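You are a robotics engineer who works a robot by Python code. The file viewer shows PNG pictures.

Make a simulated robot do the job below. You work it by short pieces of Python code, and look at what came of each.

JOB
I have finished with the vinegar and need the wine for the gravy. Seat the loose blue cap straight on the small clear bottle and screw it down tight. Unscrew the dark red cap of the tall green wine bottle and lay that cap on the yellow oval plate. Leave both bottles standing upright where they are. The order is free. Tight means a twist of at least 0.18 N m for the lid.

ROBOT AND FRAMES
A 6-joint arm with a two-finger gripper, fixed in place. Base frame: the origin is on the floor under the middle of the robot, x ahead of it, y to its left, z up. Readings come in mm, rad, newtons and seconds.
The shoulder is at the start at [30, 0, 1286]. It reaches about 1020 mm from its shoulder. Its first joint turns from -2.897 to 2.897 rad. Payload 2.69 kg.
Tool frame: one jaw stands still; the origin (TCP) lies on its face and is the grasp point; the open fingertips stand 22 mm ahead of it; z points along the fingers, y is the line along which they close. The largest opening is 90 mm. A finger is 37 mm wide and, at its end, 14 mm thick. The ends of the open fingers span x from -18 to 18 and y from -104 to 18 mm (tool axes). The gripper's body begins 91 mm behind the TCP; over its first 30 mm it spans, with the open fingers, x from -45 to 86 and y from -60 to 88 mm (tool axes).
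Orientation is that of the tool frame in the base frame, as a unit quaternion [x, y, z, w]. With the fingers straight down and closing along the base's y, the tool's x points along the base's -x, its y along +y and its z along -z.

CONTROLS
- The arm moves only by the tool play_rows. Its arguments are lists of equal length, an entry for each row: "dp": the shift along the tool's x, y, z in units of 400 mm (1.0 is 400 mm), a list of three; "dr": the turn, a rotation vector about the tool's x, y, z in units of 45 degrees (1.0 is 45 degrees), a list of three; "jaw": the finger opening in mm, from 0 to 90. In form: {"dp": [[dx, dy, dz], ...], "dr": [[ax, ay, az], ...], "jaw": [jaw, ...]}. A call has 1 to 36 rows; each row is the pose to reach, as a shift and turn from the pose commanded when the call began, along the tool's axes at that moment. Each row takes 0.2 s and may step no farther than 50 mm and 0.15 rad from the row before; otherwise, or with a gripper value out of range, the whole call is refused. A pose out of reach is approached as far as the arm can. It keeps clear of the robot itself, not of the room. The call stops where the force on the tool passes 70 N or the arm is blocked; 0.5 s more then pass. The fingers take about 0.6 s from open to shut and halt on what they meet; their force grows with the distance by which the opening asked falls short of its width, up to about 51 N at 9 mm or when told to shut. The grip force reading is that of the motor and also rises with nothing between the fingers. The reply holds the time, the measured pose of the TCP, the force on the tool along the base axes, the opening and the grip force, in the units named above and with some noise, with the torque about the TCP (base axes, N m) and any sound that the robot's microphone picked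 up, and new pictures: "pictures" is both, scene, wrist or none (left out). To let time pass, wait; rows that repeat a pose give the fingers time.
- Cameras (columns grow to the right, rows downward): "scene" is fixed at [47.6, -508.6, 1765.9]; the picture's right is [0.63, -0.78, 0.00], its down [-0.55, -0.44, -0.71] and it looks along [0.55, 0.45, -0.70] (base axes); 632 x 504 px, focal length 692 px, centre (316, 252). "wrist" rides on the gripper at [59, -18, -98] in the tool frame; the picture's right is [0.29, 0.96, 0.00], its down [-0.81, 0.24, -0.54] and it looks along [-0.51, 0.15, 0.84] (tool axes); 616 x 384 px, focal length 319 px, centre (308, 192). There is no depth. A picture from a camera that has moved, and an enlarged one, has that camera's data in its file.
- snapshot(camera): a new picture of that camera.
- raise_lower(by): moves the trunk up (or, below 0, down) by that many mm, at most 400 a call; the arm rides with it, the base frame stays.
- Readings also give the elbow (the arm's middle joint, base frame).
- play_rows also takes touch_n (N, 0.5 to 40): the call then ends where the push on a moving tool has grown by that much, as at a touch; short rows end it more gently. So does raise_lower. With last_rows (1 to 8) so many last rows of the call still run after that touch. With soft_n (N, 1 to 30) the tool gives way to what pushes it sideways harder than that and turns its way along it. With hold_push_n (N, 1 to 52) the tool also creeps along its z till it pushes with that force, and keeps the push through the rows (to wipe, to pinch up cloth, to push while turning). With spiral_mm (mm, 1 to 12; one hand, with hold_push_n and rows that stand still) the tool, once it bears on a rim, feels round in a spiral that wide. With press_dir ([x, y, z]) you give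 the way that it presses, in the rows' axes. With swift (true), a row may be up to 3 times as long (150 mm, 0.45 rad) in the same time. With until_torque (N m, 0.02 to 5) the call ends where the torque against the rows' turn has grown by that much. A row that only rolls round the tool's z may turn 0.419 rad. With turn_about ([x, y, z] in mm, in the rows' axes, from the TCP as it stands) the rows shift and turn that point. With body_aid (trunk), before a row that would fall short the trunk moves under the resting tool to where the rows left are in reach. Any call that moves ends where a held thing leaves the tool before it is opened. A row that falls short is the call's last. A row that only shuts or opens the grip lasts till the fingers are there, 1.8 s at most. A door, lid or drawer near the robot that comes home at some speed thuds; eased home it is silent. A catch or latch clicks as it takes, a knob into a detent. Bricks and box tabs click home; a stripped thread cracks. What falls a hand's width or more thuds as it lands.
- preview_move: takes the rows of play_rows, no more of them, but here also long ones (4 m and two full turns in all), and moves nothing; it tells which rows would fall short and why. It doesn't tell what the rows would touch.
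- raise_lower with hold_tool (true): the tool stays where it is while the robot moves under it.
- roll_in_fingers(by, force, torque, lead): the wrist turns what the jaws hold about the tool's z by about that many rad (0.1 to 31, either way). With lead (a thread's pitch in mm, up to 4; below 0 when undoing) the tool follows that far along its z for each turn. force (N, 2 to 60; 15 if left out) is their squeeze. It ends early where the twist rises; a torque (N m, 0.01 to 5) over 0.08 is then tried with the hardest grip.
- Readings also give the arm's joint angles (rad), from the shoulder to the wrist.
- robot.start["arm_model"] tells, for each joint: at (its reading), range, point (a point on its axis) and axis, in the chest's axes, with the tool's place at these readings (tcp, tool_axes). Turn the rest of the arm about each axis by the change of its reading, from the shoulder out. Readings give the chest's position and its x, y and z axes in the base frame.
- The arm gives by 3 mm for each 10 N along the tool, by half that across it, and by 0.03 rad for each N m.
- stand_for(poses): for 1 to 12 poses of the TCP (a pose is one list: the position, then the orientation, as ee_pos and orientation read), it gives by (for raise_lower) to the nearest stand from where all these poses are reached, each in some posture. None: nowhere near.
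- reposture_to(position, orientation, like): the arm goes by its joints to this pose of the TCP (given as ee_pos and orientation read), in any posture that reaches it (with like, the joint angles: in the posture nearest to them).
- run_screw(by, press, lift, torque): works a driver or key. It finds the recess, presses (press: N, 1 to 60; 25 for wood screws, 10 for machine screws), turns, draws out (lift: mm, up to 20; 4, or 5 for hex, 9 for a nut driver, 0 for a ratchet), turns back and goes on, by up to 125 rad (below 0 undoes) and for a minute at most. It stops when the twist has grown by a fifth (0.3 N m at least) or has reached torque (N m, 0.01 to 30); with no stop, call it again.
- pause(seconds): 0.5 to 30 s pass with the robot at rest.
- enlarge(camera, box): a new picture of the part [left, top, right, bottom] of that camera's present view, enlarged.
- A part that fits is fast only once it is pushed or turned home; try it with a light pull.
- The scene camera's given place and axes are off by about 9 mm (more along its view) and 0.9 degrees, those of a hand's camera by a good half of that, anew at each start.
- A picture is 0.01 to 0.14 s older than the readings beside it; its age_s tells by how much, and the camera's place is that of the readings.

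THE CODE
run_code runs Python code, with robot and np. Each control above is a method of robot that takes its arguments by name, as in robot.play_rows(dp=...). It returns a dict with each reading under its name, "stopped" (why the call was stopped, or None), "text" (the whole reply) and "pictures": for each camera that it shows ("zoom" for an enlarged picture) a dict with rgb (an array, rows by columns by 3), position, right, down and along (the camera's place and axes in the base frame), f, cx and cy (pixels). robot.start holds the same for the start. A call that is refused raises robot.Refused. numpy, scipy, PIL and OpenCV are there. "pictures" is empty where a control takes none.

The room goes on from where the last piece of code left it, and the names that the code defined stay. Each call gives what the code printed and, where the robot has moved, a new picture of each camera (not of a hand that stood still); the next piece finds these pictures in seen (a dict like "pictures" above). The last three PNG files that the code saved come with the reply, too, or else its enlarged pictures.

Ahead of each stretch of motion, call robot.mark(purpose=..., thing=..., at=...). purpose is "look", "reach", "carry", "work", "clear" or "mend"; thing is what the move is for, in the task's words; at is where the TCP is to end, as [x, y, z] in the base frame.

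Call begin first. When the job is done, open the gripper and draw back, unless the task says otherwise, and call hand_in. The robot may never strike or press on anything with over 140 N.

Request:
begin()

```text
The code runs in /workdir/runs/start0.
t: 0.0
ee_pos: [347.9, -443.3, 1365.2]
orientation: [0.0, 1.0, 0.0, -0.001]
contact_force: [0.1, 0.4, -0.4]
moment: [-0.03, -0.01, 0.03]
width: 89.9
gripper_force: 0.0
joint angles: [0.948, 0.33, 0.0, 1.484, 0.0, 1.326, -0.948]
elbow: [127.5, -137.6, 1657.7]
trunk travel left (down, up): [-354.0, 186.0]
chest position: [2.5, -3.2, 1285.5]
chest axes: [[1.0, -0.0002, -0.0018], [0.0002, 1.0, 0.002], [0.0018, -0.002, 1.0]]
at 0 s; pictures: scene, wrist
```

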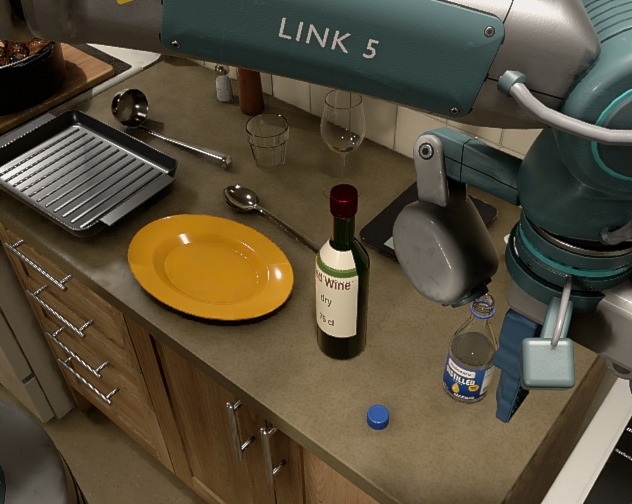

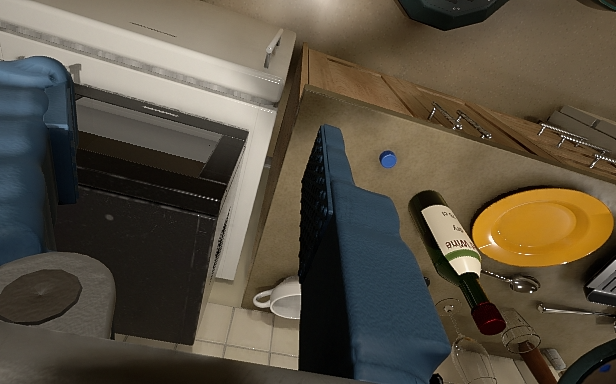

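```python
import pprint
s=robot.start
for k,v in s.items():
    if k=='pictures':
        for c,p in v.items():
            print(c,{a:(b if a!='rgb' else b.shape) for a,b in p.items()})
    else: print(k,v)
from PIL import Image
def save(p,n,sc=1):
    im=Image.fromarray(p['rgb'] if isinstance(p,dict) else p)
    if sc!=1: im=im.resize((int(im.width*sc),int(im.height*sc)),Image.LANCZOS)
    im.save(n)
z1=robot.enlarge(camera='scene',box=[420,280,540,420])
print(z1['text']); print({a:(b if a!='rgb' else b.shape) for a,b in z1['pictures']['zoom'].items()})
z2=robot.enlarge(camera='scene',box=[270,170,420,370])
z3=robot.enlarge(camera='scene',box=[340,380,420,450])
```

```text
stopped None
text t: 0.0
ee_pos: [347.9, -443.3, 1365.2]
orientation: [0.0, 1.0, 0.0, -0.001]
contact_force: [0.1, 0.4, -0.4]
moment: [-0.03, -0.01, 0.03]
width: 89.9
gripper_force: 0.0
joint angles: [0.948, 0.33, 0.0, 1.484, 0.0, 1.326, -0.948]
elbow: [127.5, -137.6, 1657.7]
trunk travel left (down, up): [-354.0, 186.0]
chest position: [2.5, -3.2, 1285.5]
chest axes: [[1.0, -0.0002, -0.0018], [0.0002, 1.0, 0.002], [0.0018, -0.002, 1.0]]
t 0.0
ee_pos [347.9, -443.3, 1365.2]
orientation [0.0, 1.0, 0.0, -0.001]
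contact_force [0.1, 0.4, -0.4]
moment [-0.03, -0.01, 0.03]
width 89.9
gripper_force 0.0
joint angles [0.948, 0.33, 0.0, 1.484, 0.0, 1.326, -0.948]
elbow [127.5, -137.6, 1657.7]
trunk travel left (down, up) [-354.0, 186.0]
chest position [2.5, -3.2, 1285.5]
chest axes [[1.0, -0.0002, -0.0018], [0.0002, 1.0, 0.002], [0.0018, -0.002, 1.0]]
scene {'position': array([  47.6, -508.6, 1765.9]), 'right': array([ 0.6308, -0.776 ,  0.    ]), 'down': array([-0.5451, -0.4431, -0.7117]), 'along': array([ 0.5523,  0.4489, -0.7025]), 'f': 692.4, 'cx': 316.0, 'cy': 252.0, 'age_s': 0.107, 'rgb': (504, 632, 3)}
wrist {'position': array([ 291. , -458.6, 1463.2]), 'right': array([-0.2873,  0.9578,  0.001 ]), 'down': array([0.809 , 0.2422, 0.5356]), 'along': array([ 0.5128,  0.1548, -0.8445]), 'f': 319.0, 'cx': 308.0, 'cy': 192.0, 'age_s': 0.115, 'rgb': (384, 616, 3)}
arm_model {'at': [0.94754, 0.33004, 0.0, 1.48318, 0.0, 1.32715, -0.94736], 'range': [[-2.86234, 2.86234], [-1.46608, 2.05949], [0.0, 0.0], [0.03491, 2.56563], [-2.86234, 2.86234], [-2.00713, 2.00713], [-3.00197, 3.00197]], 'point': [[28.0, 2.3, -172.4], [27.6, 2.6, 0.7], [50.4, -29.2, 115.9], [125.5, -133.7, 372.1], [198.9, -235.9, 382.1], [343.3, -436.7, 321.6], [343.4, -436.9, 251.6]], 'axis': [[0.0018, -0.002, -1.0], [0.812, 0.5836, 0.0003], [0.0, 0.0, 0.0], [0.812, 0.5836, 0.0003], [0.567, -0.7888, -0.2373], [0.812, 0.5836, 0.0002], [0.0026, -0.0032, -1.0]], 'slides': [False, False, False, False, False, False, False], 'tcp': [343.9, -437.4, 83.6], 'tool_axes': [[-1.0, 0.0003, -0.0026], [0.0003, 1.0, -0.0032], [0.0026, -0.0032, -1.0]]}
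3.60 times; it has an f, cx and cy of its own
{'position': array([  47.6, -508.6, 1765.9]), 'right': array([ 0.6308, -0.776 ,  0.    ]), 'down': array([-0.5451, -0.4431, -0.7117]), 'along': array([ 0.5523,  0.4489, -0.7025]), 'f': 2492.5, 'cx': -274.4, 'cy': -100.8, 'age_s': 0.107, 'rgb': (504, 632, 3)}
at 0 s; pictures: 002_zoom.png, 003_zoom.png, 004_zoom.png
```

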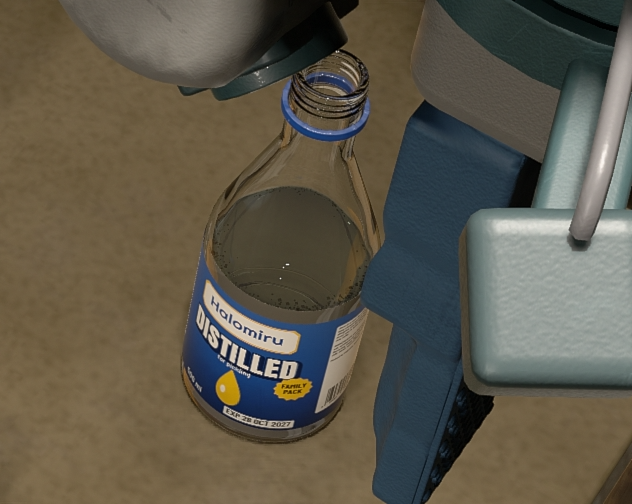

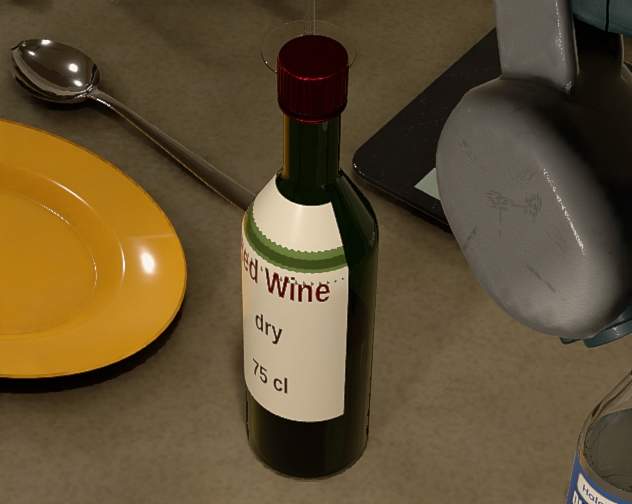

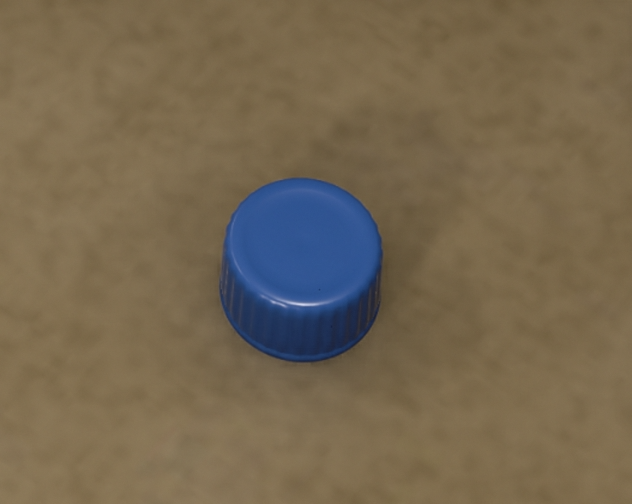

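```python
Z={'s_vin':z1['pictures']['zoom'],'s_wine':z2['pictures']['zoom'],'s_cap':z3['pictures']['zoom']}
Z['w_cap']=robot.enlarge(camera='wrist',box=[350,130,430,190])['pictures']['zoom']
Z['w_wine']=robot.enlarge(camera='wrist',box=[390,180,550,350])['pictures']['zoom']
Z['w_plate']=robot.enlarge(camera='wrist',box=[450,160,616,300])['pictures']['zoom']
for k,p in Z.items(): print(k,p['f'],p['cx'],p['cy'],p['rgb'].shape)
```

```text
s_vin 2492.5 -274.4 -100.8 (504, 632, 3)
s_wine 1744.8 242.9 206.6 (504, 632, 3)
s_cap 4985.0 -144.8 -921.6 (504, 632, 3)
w_cap 2041.6 -216.8 396.8 (384, 616, 3)
w_wine 720.6 -57.9 27.1 (384, 616, 3)
w_plate 875.0 -228.8 87.8 (384, 616, 3)
at 0 s; pictures: 005_zoom.png, 006_zoom.png, 007_zoom.png
```

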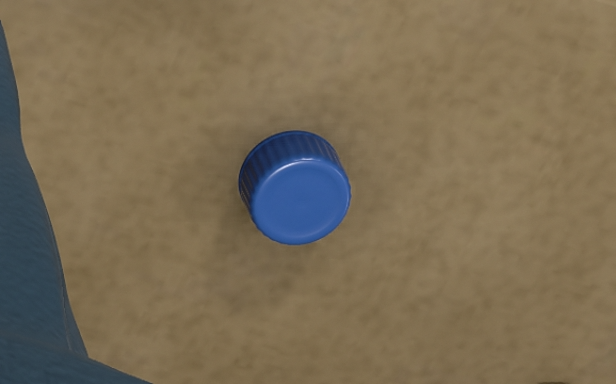

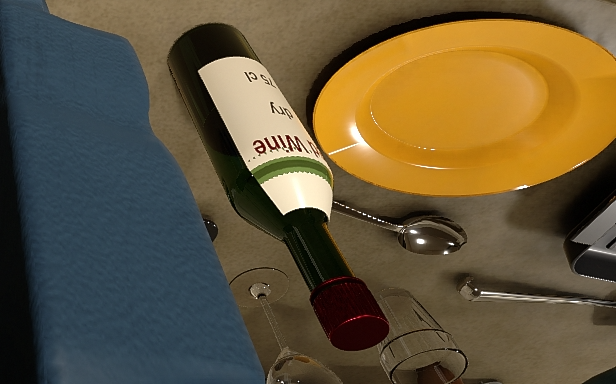

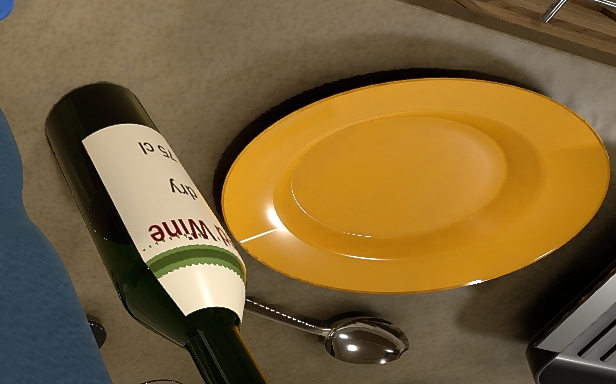

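```python
from scipy.spatial.transform import Rotation as R
np.set_printoptions(precision=3,suppress=True)
def ray(p,u,v):
    d=np.array(p['along'])+np.array(p['right'])*(u-p['cx'])/p['f']+np.array(p['down'])*(v-p['cy'])/p['f']
    return np.array(p['position'],float),d/np.linalg.norm(d)
def tri(*rs):
    A=np.zeros((3,3));b=np.zeros(3)
    for o,d in rs:
        M=np.eye(3)-np.outer(d,d);A+=M;b+=M@o
    x=np.linalg.solve(A,b)
    return x,[round(float(np.linalg.norm(np.cross(x-o,d))),2) for o,d in rs]
def onz(p,u,v,z):
    o,d=ray(p,u,v);return o+d*(z-o[2])/d[2]
def proj(p,X):
    d=np.array(X,float)-p['position'];zz=d@p['along']
    return np.stack([p['cx']+p['f']*(d@p['right'])/zz,p['cy']+p['f']*(d@p['down'])/zz],-1)
print('cap top',tri(ray(Z['s_cap'],303,243),ray(Z['w_cap'],301,201)))
print('wine top',tri(ray(Z['s_wine'],313,58),ray(Z['w_wine'],359,332)))
S0=s['pictures']['scene'];W0=s['pictures']['wrist']
print('plate',tri(ray(S0,211,273),ray(Z['w_plate'],400,176)))
print('spoon',tri(ray(Z['s_wine'],55,70),ray(Z['w_wine'],432,235)))
for z in (880,900,920):
    print(z,onz(Z['s_vin'],262,385,z),onz(Z['s_wine'],307,435,z))
for z in (1050,1075,1100,1120):
    print(z,onz(Z['s_vin'],331,74,z))
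```

```text
cap top (array([ 487.194, -256.21 ,  975.321]), [1.74, 1.74])
wine top (array([ 594.233, -106.317, 1197.341]), [4.5, 4.5])
plate (array([555.094, 130.147, 928.404]), [1.39, 1.39])
spoon (array([720.781, 219.377, 932.649]), [4.51, 4.51])
880 [ 660.316 -302.675  880.   ] [ 608.891 -105.113  880.   ]
900 [ 646.483 -307.324  900.   ] [ 596.219 -114.222  900.   ]
920 [ 632.65  -311.973  920.   ] [ 583.548 -123.331  920.   ]
1050 [ 682.505 -290.386 1050.   ]
1075 [ 660.334 -298.006 1075.   ]
1100 [ 638.162 -305.626 1100.   ]
1120 [ 620.425 -311.722 1120.   ]
at 0 s; pictures: none, as the robot has not moved
```

```python
Z['s_hand']=robot.enlarge(camera='scene',box=[370,110,632,430])['pictures']['zoom']
Z['s_neck']=robot.enlarge(camera='scene',box=[450,280,520,340])['pictures']['zoom']
save(W0,'w0.png',2)
```

```text
at 0 s; pictures: w0.png
```

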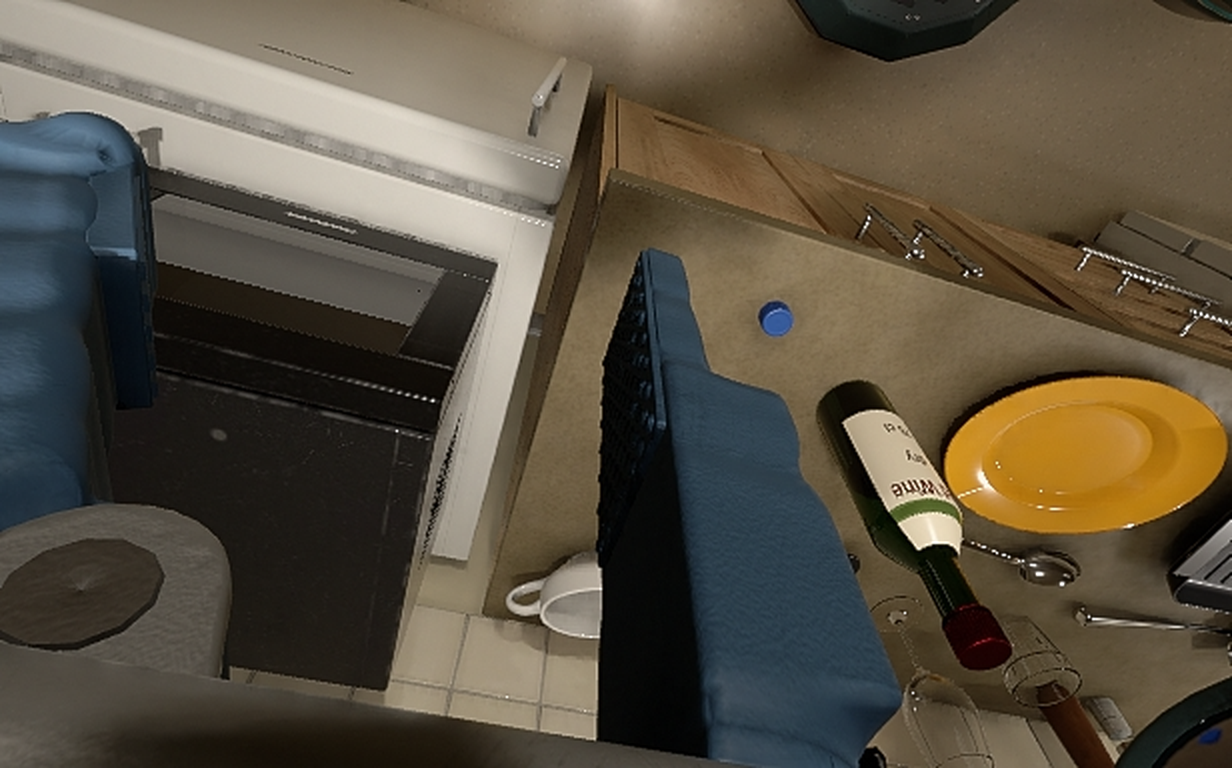

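```python
import cv2
def Rm(q): return R.from_quat(q).as_matrix()
def draw(p,lines,name,sc=2,col=(255,0,0)):
    im=cv2.resize(p['rgb'],None,fx=sc,fy=sc,interpolation=cv2.INTER_CUBIC).copy()
    for L in lines:
        uv=(proj(p,np.array(L))*sc*16).astype(np.int32)
        cv2.polylines(im,[uv.reshape(-1,1,2)],False,col,1,cv2.LINE_AA,4)
    Image.fromarray(im).save(name)
P=np.array(s['ee_pos']);Rt=Rm(s['orientation'])
T=lambda pts:[P+Rt@np.array(a,float) for a in pts]
L=[T([(0,0,22),(0,0,-240)]),T([(-18,0,22),(18,0,22),(18,14,22),(-18,14,22),(-18,0,22)]),T([(-45,-60,-91),(86,-60,-91),(86,88,-91),(-45,88,-91),(-45,-60,-91)])]
draw(Z['s_hand'],L,'a.png')
save(Z['s_neck'],'b.png',1.5)
draw(W0,L[1:2],'c.png')
```

```text
at 0 s; pictures: a.png, b.png, c.png
```

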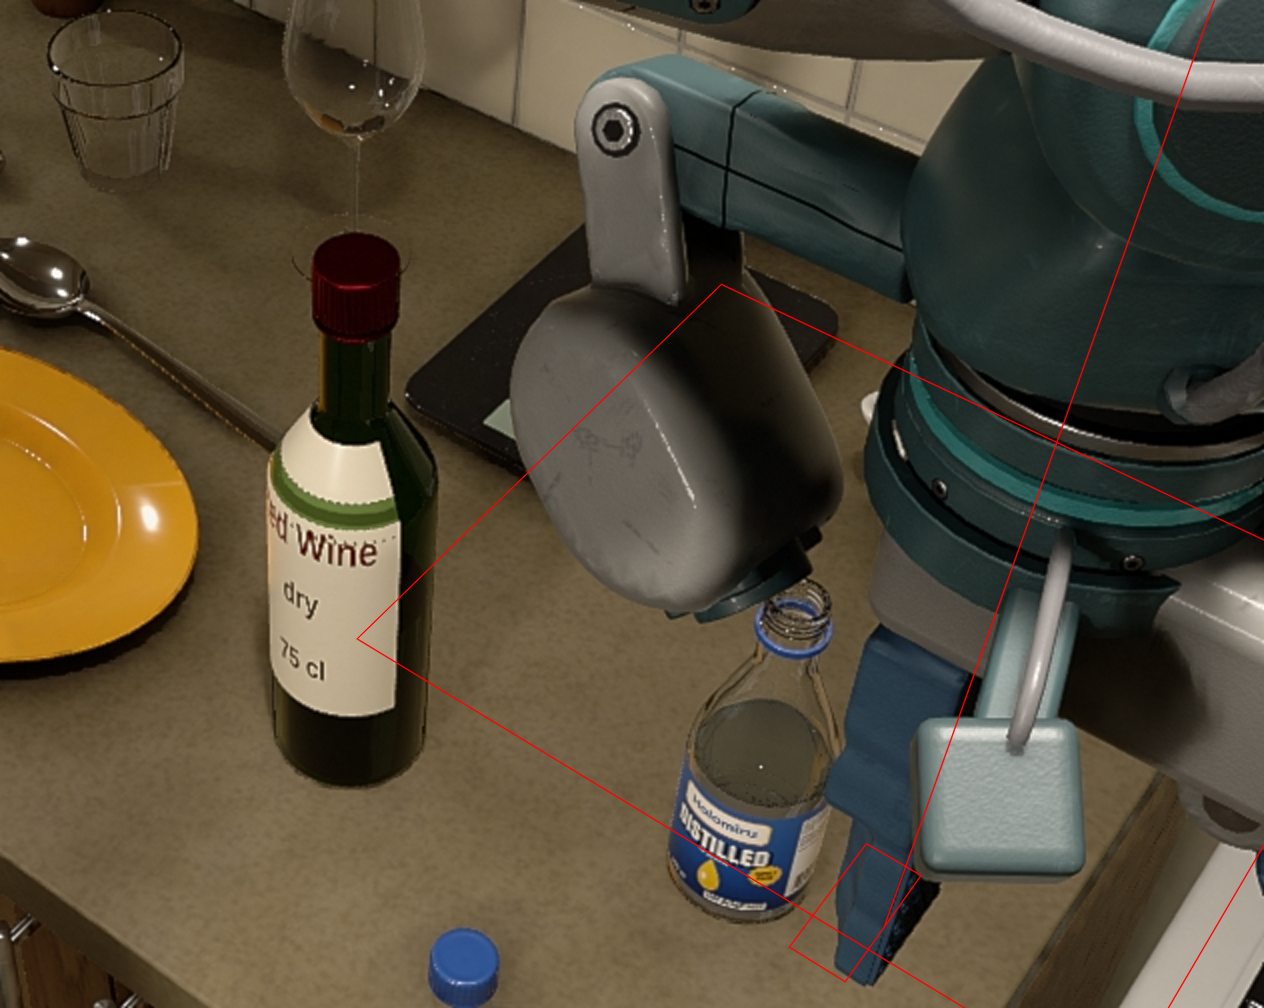

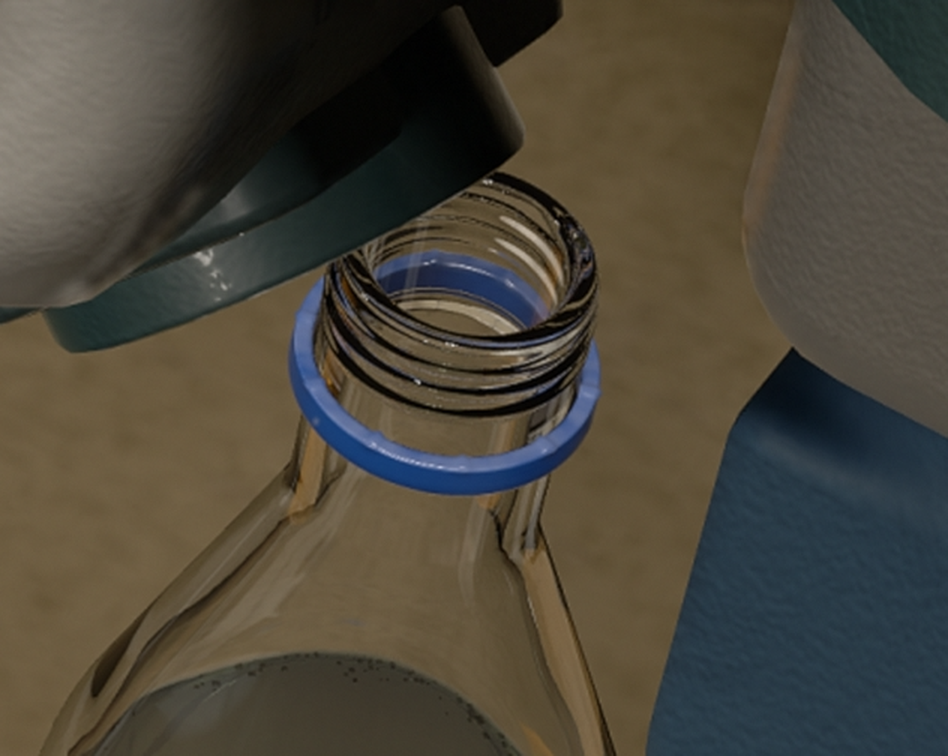

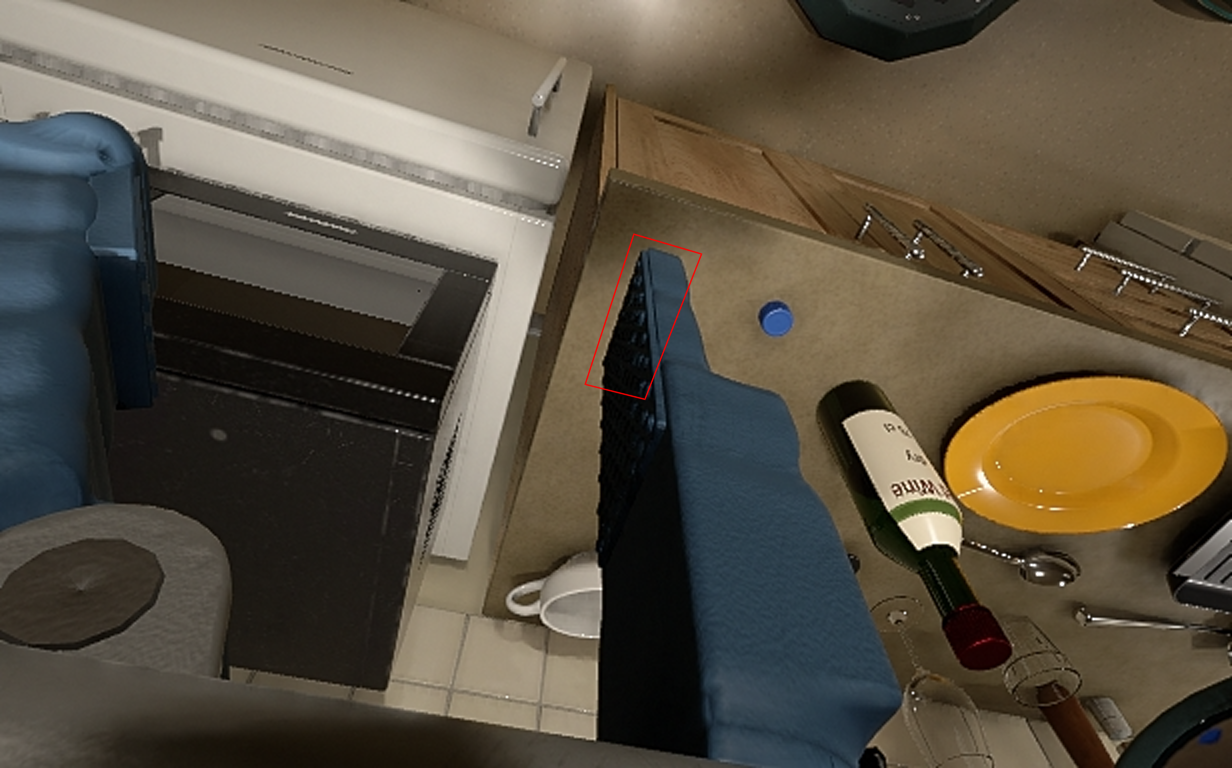

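```python
R0=np.diag([-1.,1,-1])
def Ry(yaw): return R.from_euler('z',yaw).as_matrix()@R0
last=s; LOG=[]
def upd(r,show=True):
    global last
    last=r; LOG.append(r)
    if show: print(r['text'])
    return r
def cur(): return np.array(last['ee_pos'],float),Rm(last['orientation'])
def yaw_of(M): 
    A=M@R0.T; return np.arctan2(A[1,0],A[0,0])
def mkrows(poses,jaws):
    P,M=cur()
    return dict(dp=[(M.T@(np.array(p)-P)/400).tolist() for p,_ in poses],
                dr=[(R.from_matrix(M.T@m).as_rotvec()/(np.pi/4)).tolist() for _,m in poses],
                jaw=[float(j) for j in jaws])
from scipy.interpolate import make_interp_spline
def path(pts,M1,jaw0,jaw1=None,v=40,w=0.13,nmin=2,bez=True):
    # smooth Bezier path through control points, eased in and out
    P,M=cur(); C=np.array([P]+[np.array(p,float) for p in pts])
    from scipy.special import comb
    n=len(C)-1; t=np.linspace(0,1,400)
    B=sum(comb(n,i)*((1-t)**(n-i)*t**i)[:,None]*C[i] for i in range(n+1))
    a=np.r_[0,np.cumsum(np.linalg.norm(np.diff(B,axis=0),axis=1))]; Lg=a[-1]
    rv=R.from_matrix(M.T@M1).as_rotvec(); ang=np.linalg.norm(rv)
    for N in range(nmin,37):
        wt=np.minimum(np.minimum(np.arange(1,N+1),np.arange(N,0,-1))/2.5,1); wt/=wt.sum()
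        if wt.max()*Lg<=v and wt.max()*ang<=w: break
    f=np.cumsum(wt)
    poses=[(np.array([np.interp(x*Lg,a,B[:,k]) for k in range(3)]),M@R.from_rotvec(rv*x).as_matrix()) for x in f]
    jaw1=jaw0 if jaw1 is None else jaw1
    return mkrows(poses,[jaw1]*N),poses
obj={'cap':(520,-232,925),'vin':(635,-310,1100),'vinb':(635,-310,910),'wine':(590,-118,1205),'wineb':(590,-118,910)}
Pw=Rt.T@(W0['position']-P); Cw=Rt.T@np.stack([W0['right'],W0['down'],W0['along']],1)
print(Pw,Cw)
def wcam(P,M):
    C=M@Cw; return dict(position=np.array(P)+M@Pw,right=C[:,0],down=C[:,1],along=C[:,2],f=319,cx=308,cy=192)
for Pp,y in [((420,-345,1250),0.5),((440,-320,1220),0.7),((450,-300,1180),0.9),((495,-235,1060),1.65),((495,-235,1000),1.65)]:
    c=wcam(Pp,Ry(y)); print(Pp,y,{k:proj(c,X).round() for k,X in obj.items()})
q=lambda y:R.from_matrix(Ry(y)).as_quat().tolist()
print(robot.stand_for(poses=[[500,-232,930]+q(1.65),[625,-315,1110]+q(2.3),[590,-118,1210]+q(-2),[560,130,940]+q(0)])['text'])
```

```text
[ 57.096 -15.3   -97.886] [[ 0.287 -0.808 -0.514]
 [ 0.958  0.242  0.155]
 [-0.    -0.537  0.843]]
(420, -345, 1250) 0.5 {'cap': array([312., 158.]), 'vin': array([184., 254.]), 'vinb': array([224., 168.]), 'wine': array([347., 413.]), 'wineb': array([329., 222.])}
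(440, -320, 1220) 0.7 {'cap': array([293., 145.]), 'vin': array([124., 226.]), 'vinb': array([192., 139.]), 'wine': array([288., 437.]), 'wineb': array([297., 219.])}
(450, -300, 1180) 0.9 {'cap': array([273., 137.]), 'vin': array([ 43., 198.]), 'vinb': array([157., 109.]), 'wine': array([211., 489.]), 'wineb': array([263., 219.])}
(495, -235, 1060) 1.65 {'cap': array([271.,  78.]), 'vin': array([-1825., -1492.]), 'vinb': array([ 117., -143.]), 'wine': array([-1012.,  1567.]), 'wineb': array([157., 169.])}
(495, -235, 1000) 1.65 {'cap': array([260., 104.]), 'vin': array([1269.,  656.]), 'vinb': array([  40., -197.]), 'wine': array([ 2588., -2736.]), 'wineb': array([124., 208.])}
by: 0.0
at 0 s; pictures: scene, wrist
```

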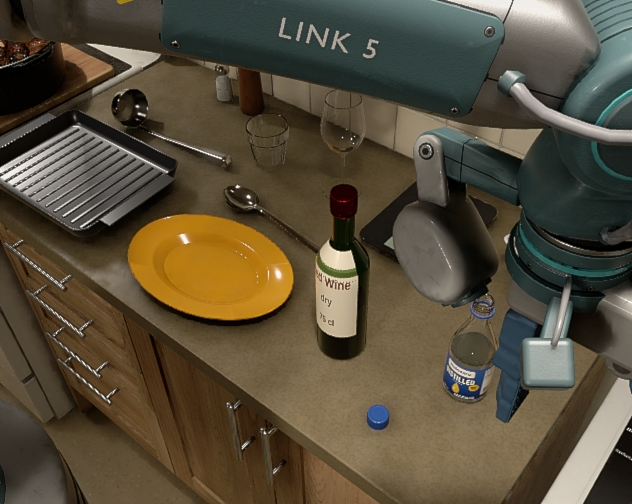

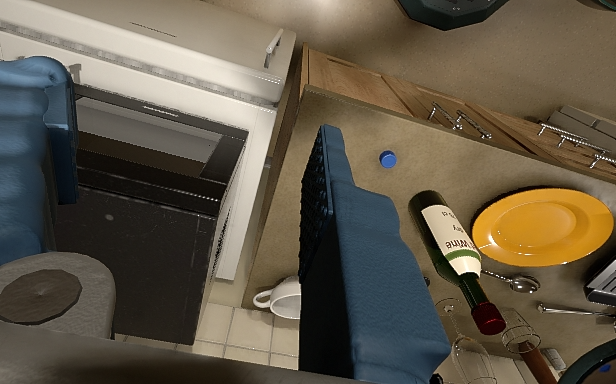

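```python
Pp,y=(465,-305,1200),0.55
c=wcam(Pp,Ry(y)); print({k:proj(c,X).round() for k,X in obj.items()})
rows,poses=path([Pp],Ry(y),90)
print(len(poses),robot.preview_move(**rows)['text'])
robot.mark(purpose='reach',thing='blue cap',at=list(Pp))
r1=upd(robot.play_rows(**rows,pictures='both'))
P,M=cur();w=r1['pictures']['wrist'];print(M.T@(w['position']-P))
```

```text
{'cap': array([313., 133.]), 'vin': array([145., 237.]), 'vinb': array([207., 142.]), 'wine': array([349., 453.]), 'wineb': array([328., 212.])}
8 every row is in reach
t: 2.8
ee_pos: [465.6, -303.1, 1200.3]
orientation: [-0.272, 0.962, -0.002, 0.001]
contact_force: [-0.9, 0.3, 0.7]
moment: [-0.01, 0.06, -0.01]
width: 89.9
gripper_force: 0.1
joint angles: [0.607, 0.431, 0.0, 1.799, -0.002, 0.904, -1.157]
elbow: [195.3, -118.8, 1639.6]
joints allow a turn about the tool's z of: [4.189, -1.745]
trunk travel left (down, up): [-354.0, 186.0]
chest position: [3.5, -1.9, 1285.2]
chest axes: [[1.0, 0.0, -0.0024], [0.0, 1.0, 0.0014], [0.0024, -0.0014, 1.0]]
[ 57.934 -17.472 -97.073]
at 3 s; pictures: scene, wrist
```

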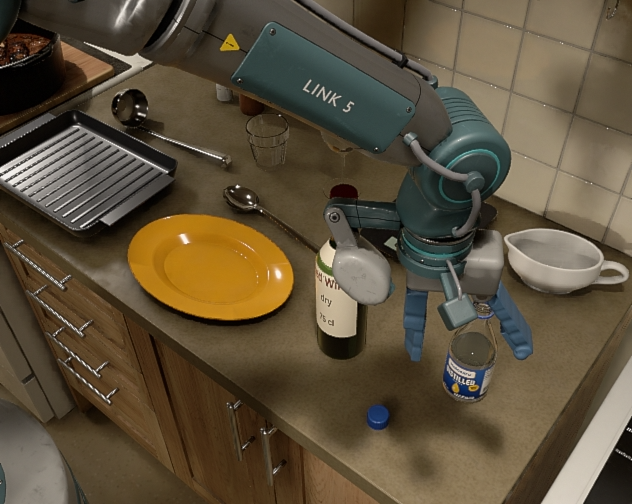

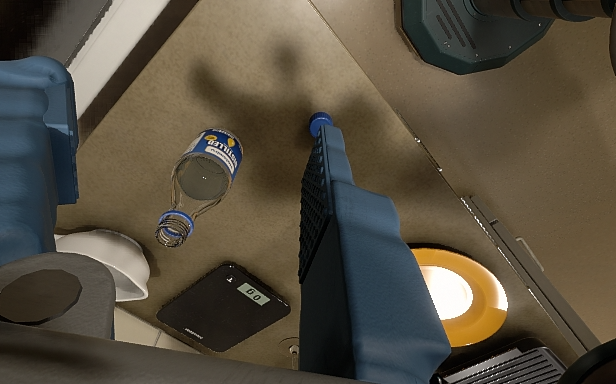

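```python
W1=r1['pictures']['wrist'];S1=r1['pictures']['scene']
for i in range(3):
    r=robot.snapshot(camera='wrist');print([k for k in r],r['pictures']['wrist']['position'],r['pictures']['wrist']['along'])
print(W1['position'],W1['along'])
Z['w1_vin']=robot.enlarge(camera='wrist',box=[135,195,215,260])['pictures']['zoom']
Z['w1_vinall']=robot.enlarge(camera='wrist',box=[130,100,350,260])['pictures']['zoom']
Z['s1_hand']=robot.enlarge(camera='scene',box=[370,230,560,380])['pictures']['zoom']
save(Z['w1_vin'],'a.png',2);save(Z['w1_vinall'],'b.png',2);save(Z['s1_hand'],'c.png',2)
```

```text
['stopped', 'text', 'taken', 'pictures'] [ 425.1 -348.  1297.4] [ 0.357  0.398 -0.845]
['stopped', 'text', 'taken', 'pictures'] [ 425.1 -348.  1297.4] [ 0.357  0.398 -0.845]
['stopped', 'text', 'taken', 'pictures'] [ 425.1 -348.  1297.4] [ 0.357  0.398 -0.845]
[ 425.1 -348.  1297.4] [ 0.357  0.398 -0.845]
at 3 s; pictures: a.png, b.png, c.png
```

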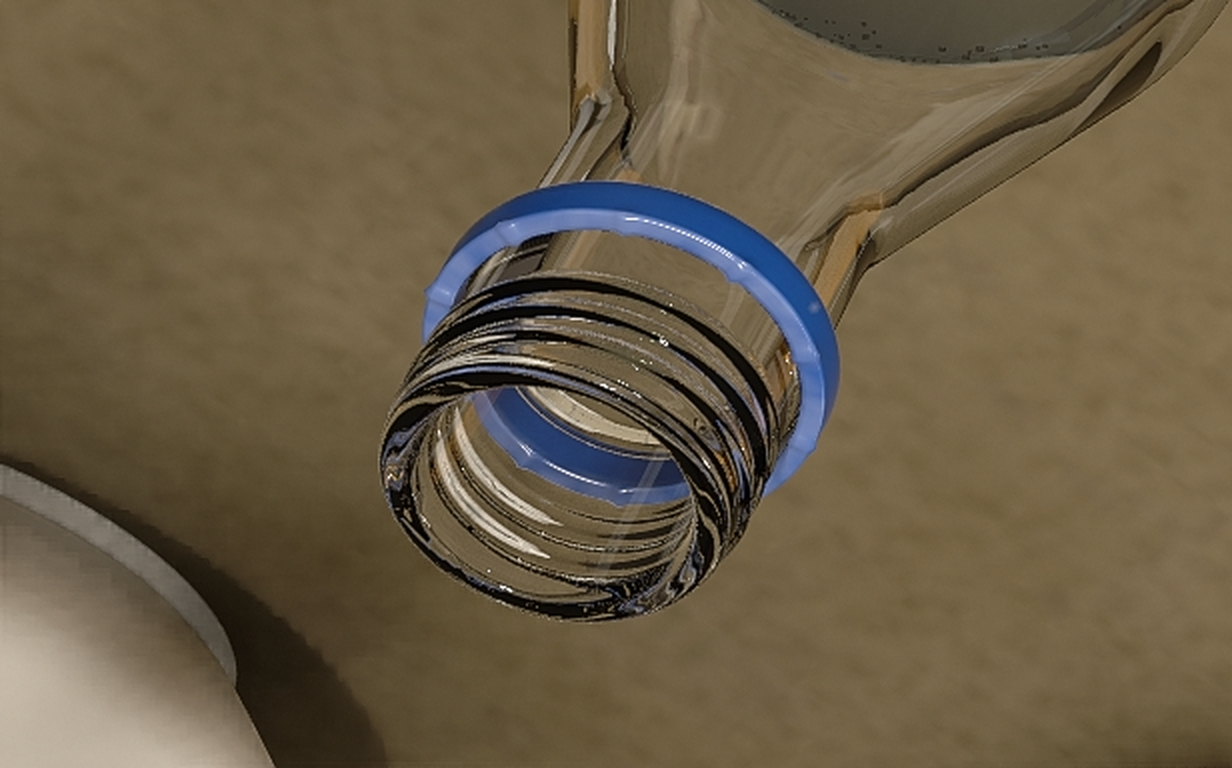

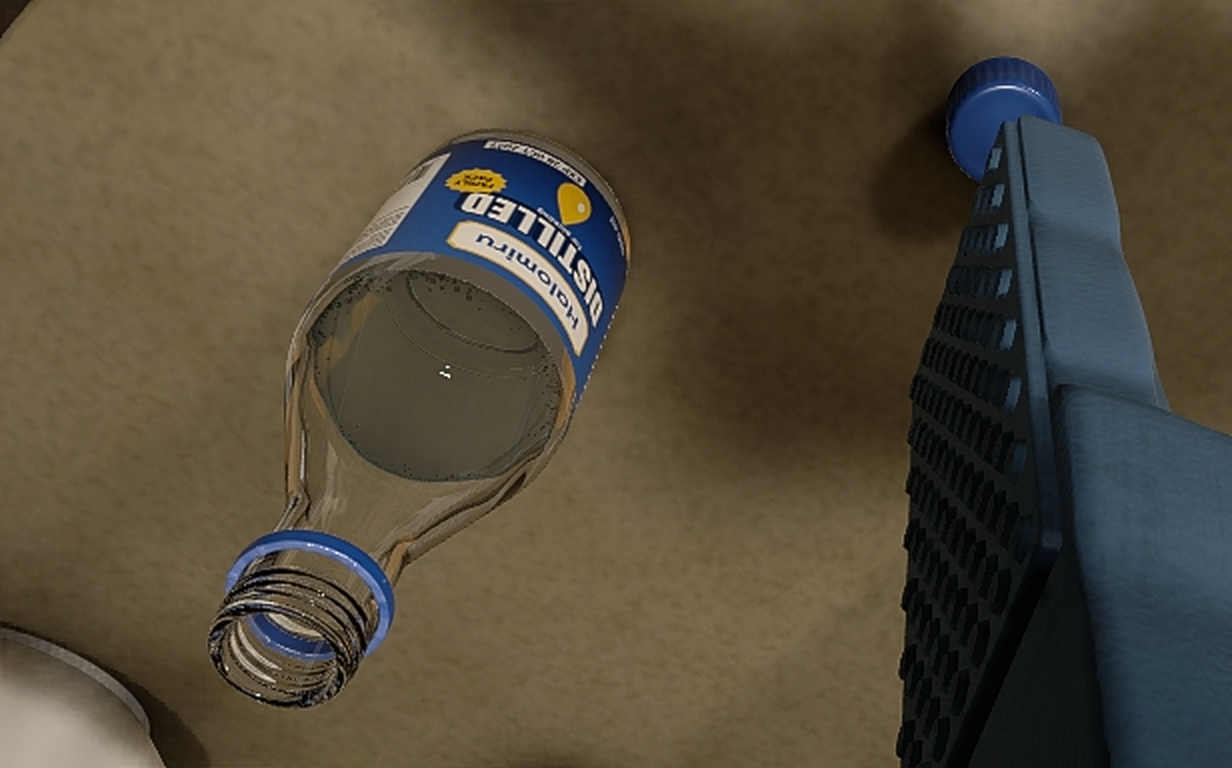

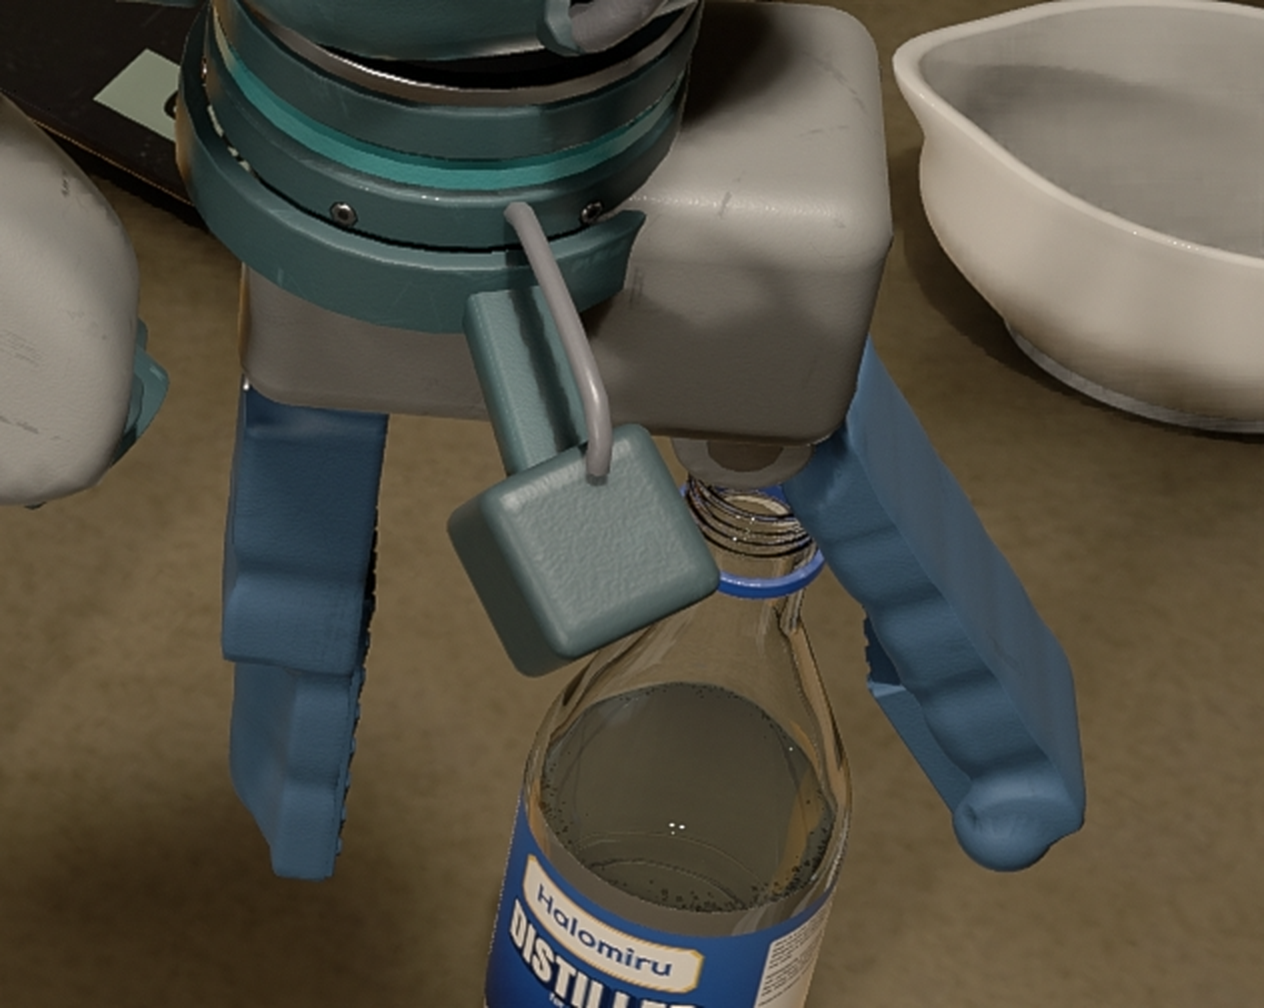

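```python
a=ray(Z['w1_vinall'],1004/2,135/2);b=ray(Z['w_cap'],301,201);c=ray(Z['s_cap'],303,243)
print('cap',tri(a,b),tri(a,c),tri(a,b,c))
a=ray(Z['w1_vin'],556/2,494/2);c=ray(Z['s_neck'],472/1.5,262/1.5)
print('neck',tri(a,c))
a=ray(Z['w1_vinall'],578/2,229/2);c=ray(Z['s_vin'],231,370)
print('drop tip',tri(a,c))
# ortho views
def ortho(p,z,x0,x1,y0,y1,res=1.0):
    xs=np.arange(x1,x0,-res);ys=np.arange(y1,y0,-res)
    X,Y=np.meshgrid(xs,ys,indexing='ij')
    uv=proj(p,np.stack([X,Y,np.full_like(X,z,dtype=float)],-1)).astype(np.float32)-0.5
    return cv2.remap(p['rgb'],uv[...,0],uv[...,1],cv2.INTER_CUBIC)
save(np.vstack([np.hstack([ortho(p,915,380,950,-500,300) for p in (W0,W1)]),np.hstack([ortho(p,915,380,950,-500,300) for p in (S0,S1)])]),'a.png')
```

```text
cap (array([ 511.062, -229.898,  918.279]), [0.92, 0.92]) (array([ 504.904, -241.959,  942.404]), [5.08, 5.08]) (array([ 503.55 , -241.818,  943.115]), [4.87, 2.19, 5.52])
neck (array([ 809.68 , -247.487,  907.42 ]), [0.6, 0.6])
drop tip (array([ 590.62 , -302.881,  972.686]), [9.61, 9.61])
at 3 s; pictures: a.png
```

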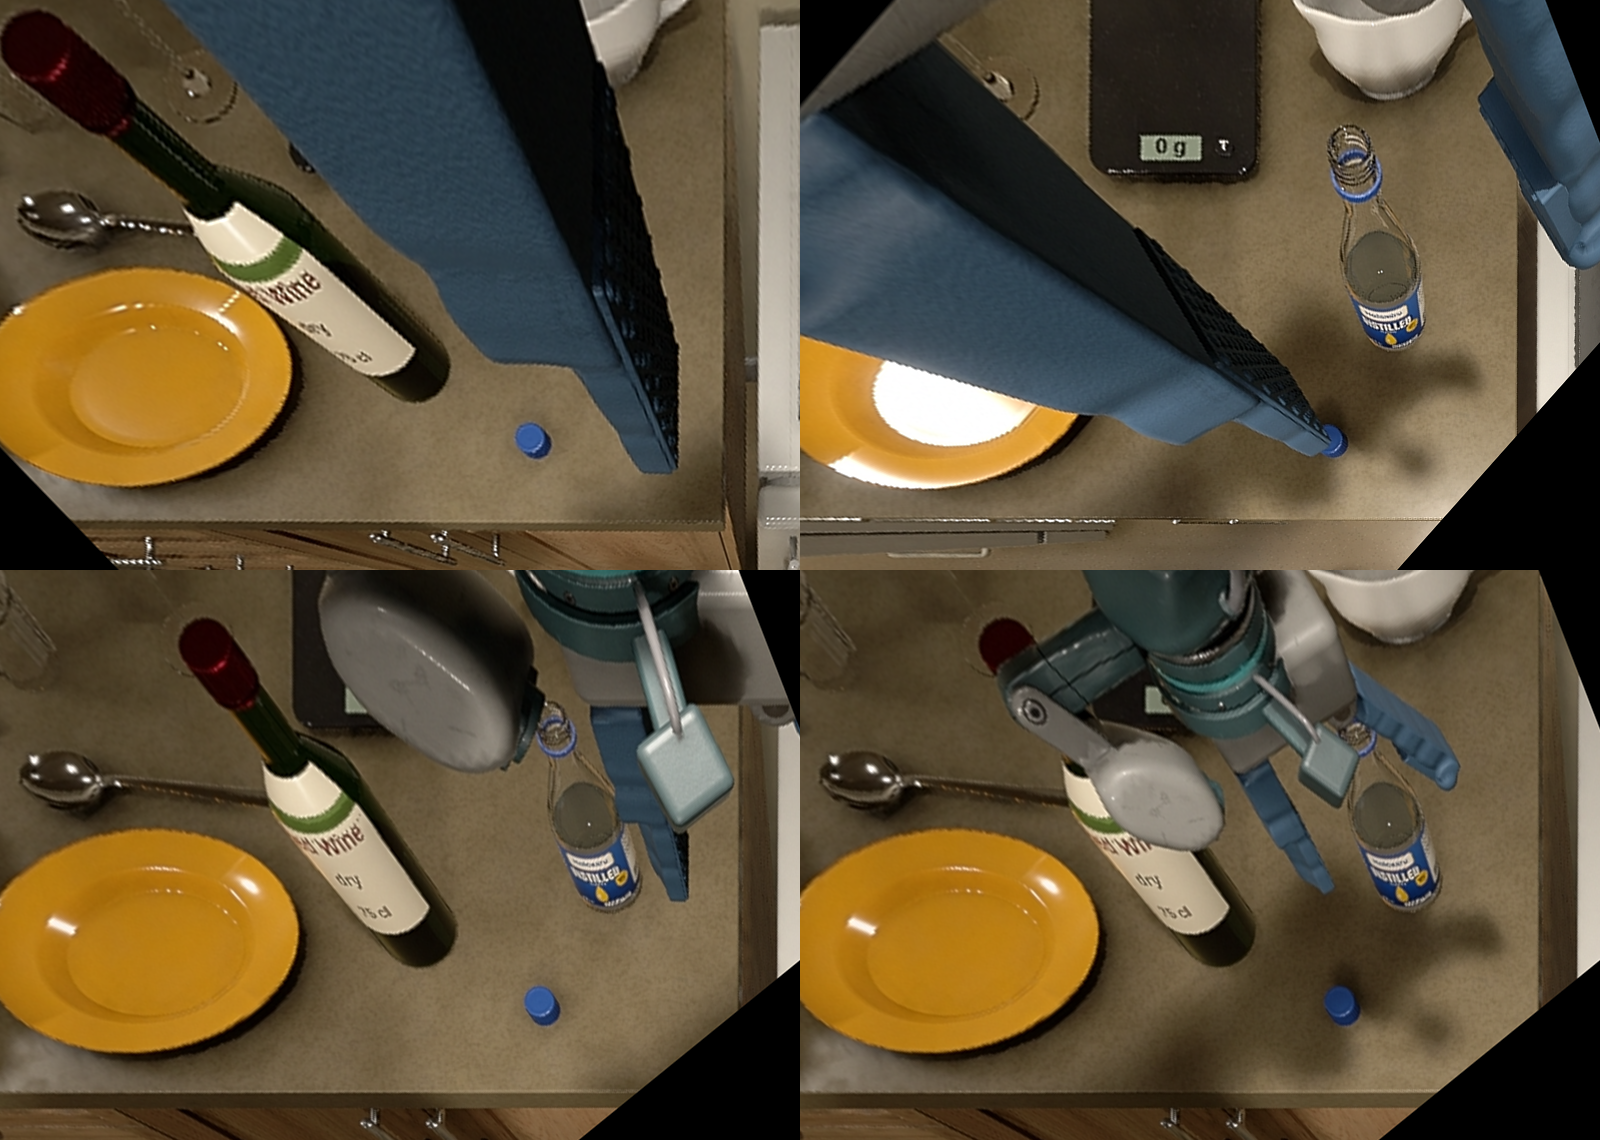

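```python
Pp,y=(489,-231,1010),1.6
rows,poses=path([(485,-240,1110),Pp],Ry(y),56)
print(len(poses),robot.preview_move(**rows)['text'])
robot.mark(purpose='reach',thing='blue cap',at=list(Pp))
r2=upd(robot.play_rows(**rows,pictures='both'))
W2=r2['pictures']['wrist'];S2=r2['pictures']['scene']
P,M=cur();print(M.T@(W2['position']-P))
u,v=proj(W2,(511,-231,920));print(u,v)
Z['w2_cap']=robot.enlarge(camera='wrist',box=[int(u-70),int(v-50),int(u+90),int(v+50)])['pictures']['zoom']
Z['s2_neck']=robot.enlarge(camera='scene',box=[440,275,530,345])['pictures']['zoom']
Z['s2_cap']=robot.enlarge(camera='scene',box=[320,330,450,440])['pictures']['zoom']
```

```text
10 every row is in reach
t: 5.2
ee_pos: [488.4, -229.3, 1011.7]
orientation: [0.718, -0.696, -0.002, -0.001]
contact_force: [-0.1, -0.4, 0.1]
moment: [-0.03, -0.01, 0.01]
width: 56.0
gripper_force: 0.0
joint angles: [0.468, 0.723, 0.0, 1.927, 0.01, 0.49, -2.079]
elbow: [293.8, -134.9, 1563.1]
joints allow a turn about the tool's z of: [5.061, -0.873]
trunk travel left (down, up): [-354.0, 186.0]
chest position: [3.9, -1.5, 1285.6]
chest axes: [[1.0, 0.0, -0.003], [0.0, 1.0, 0.0013], [0.003, -0.0013, 1.0]]
[ 60.165 -17.791 -98.982]
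272.62654673184136 96.1580434379362
at 5 s; pictures: scene, wrist, 023_zoom.png, 024_zoom.png, 025_zoom.png
```

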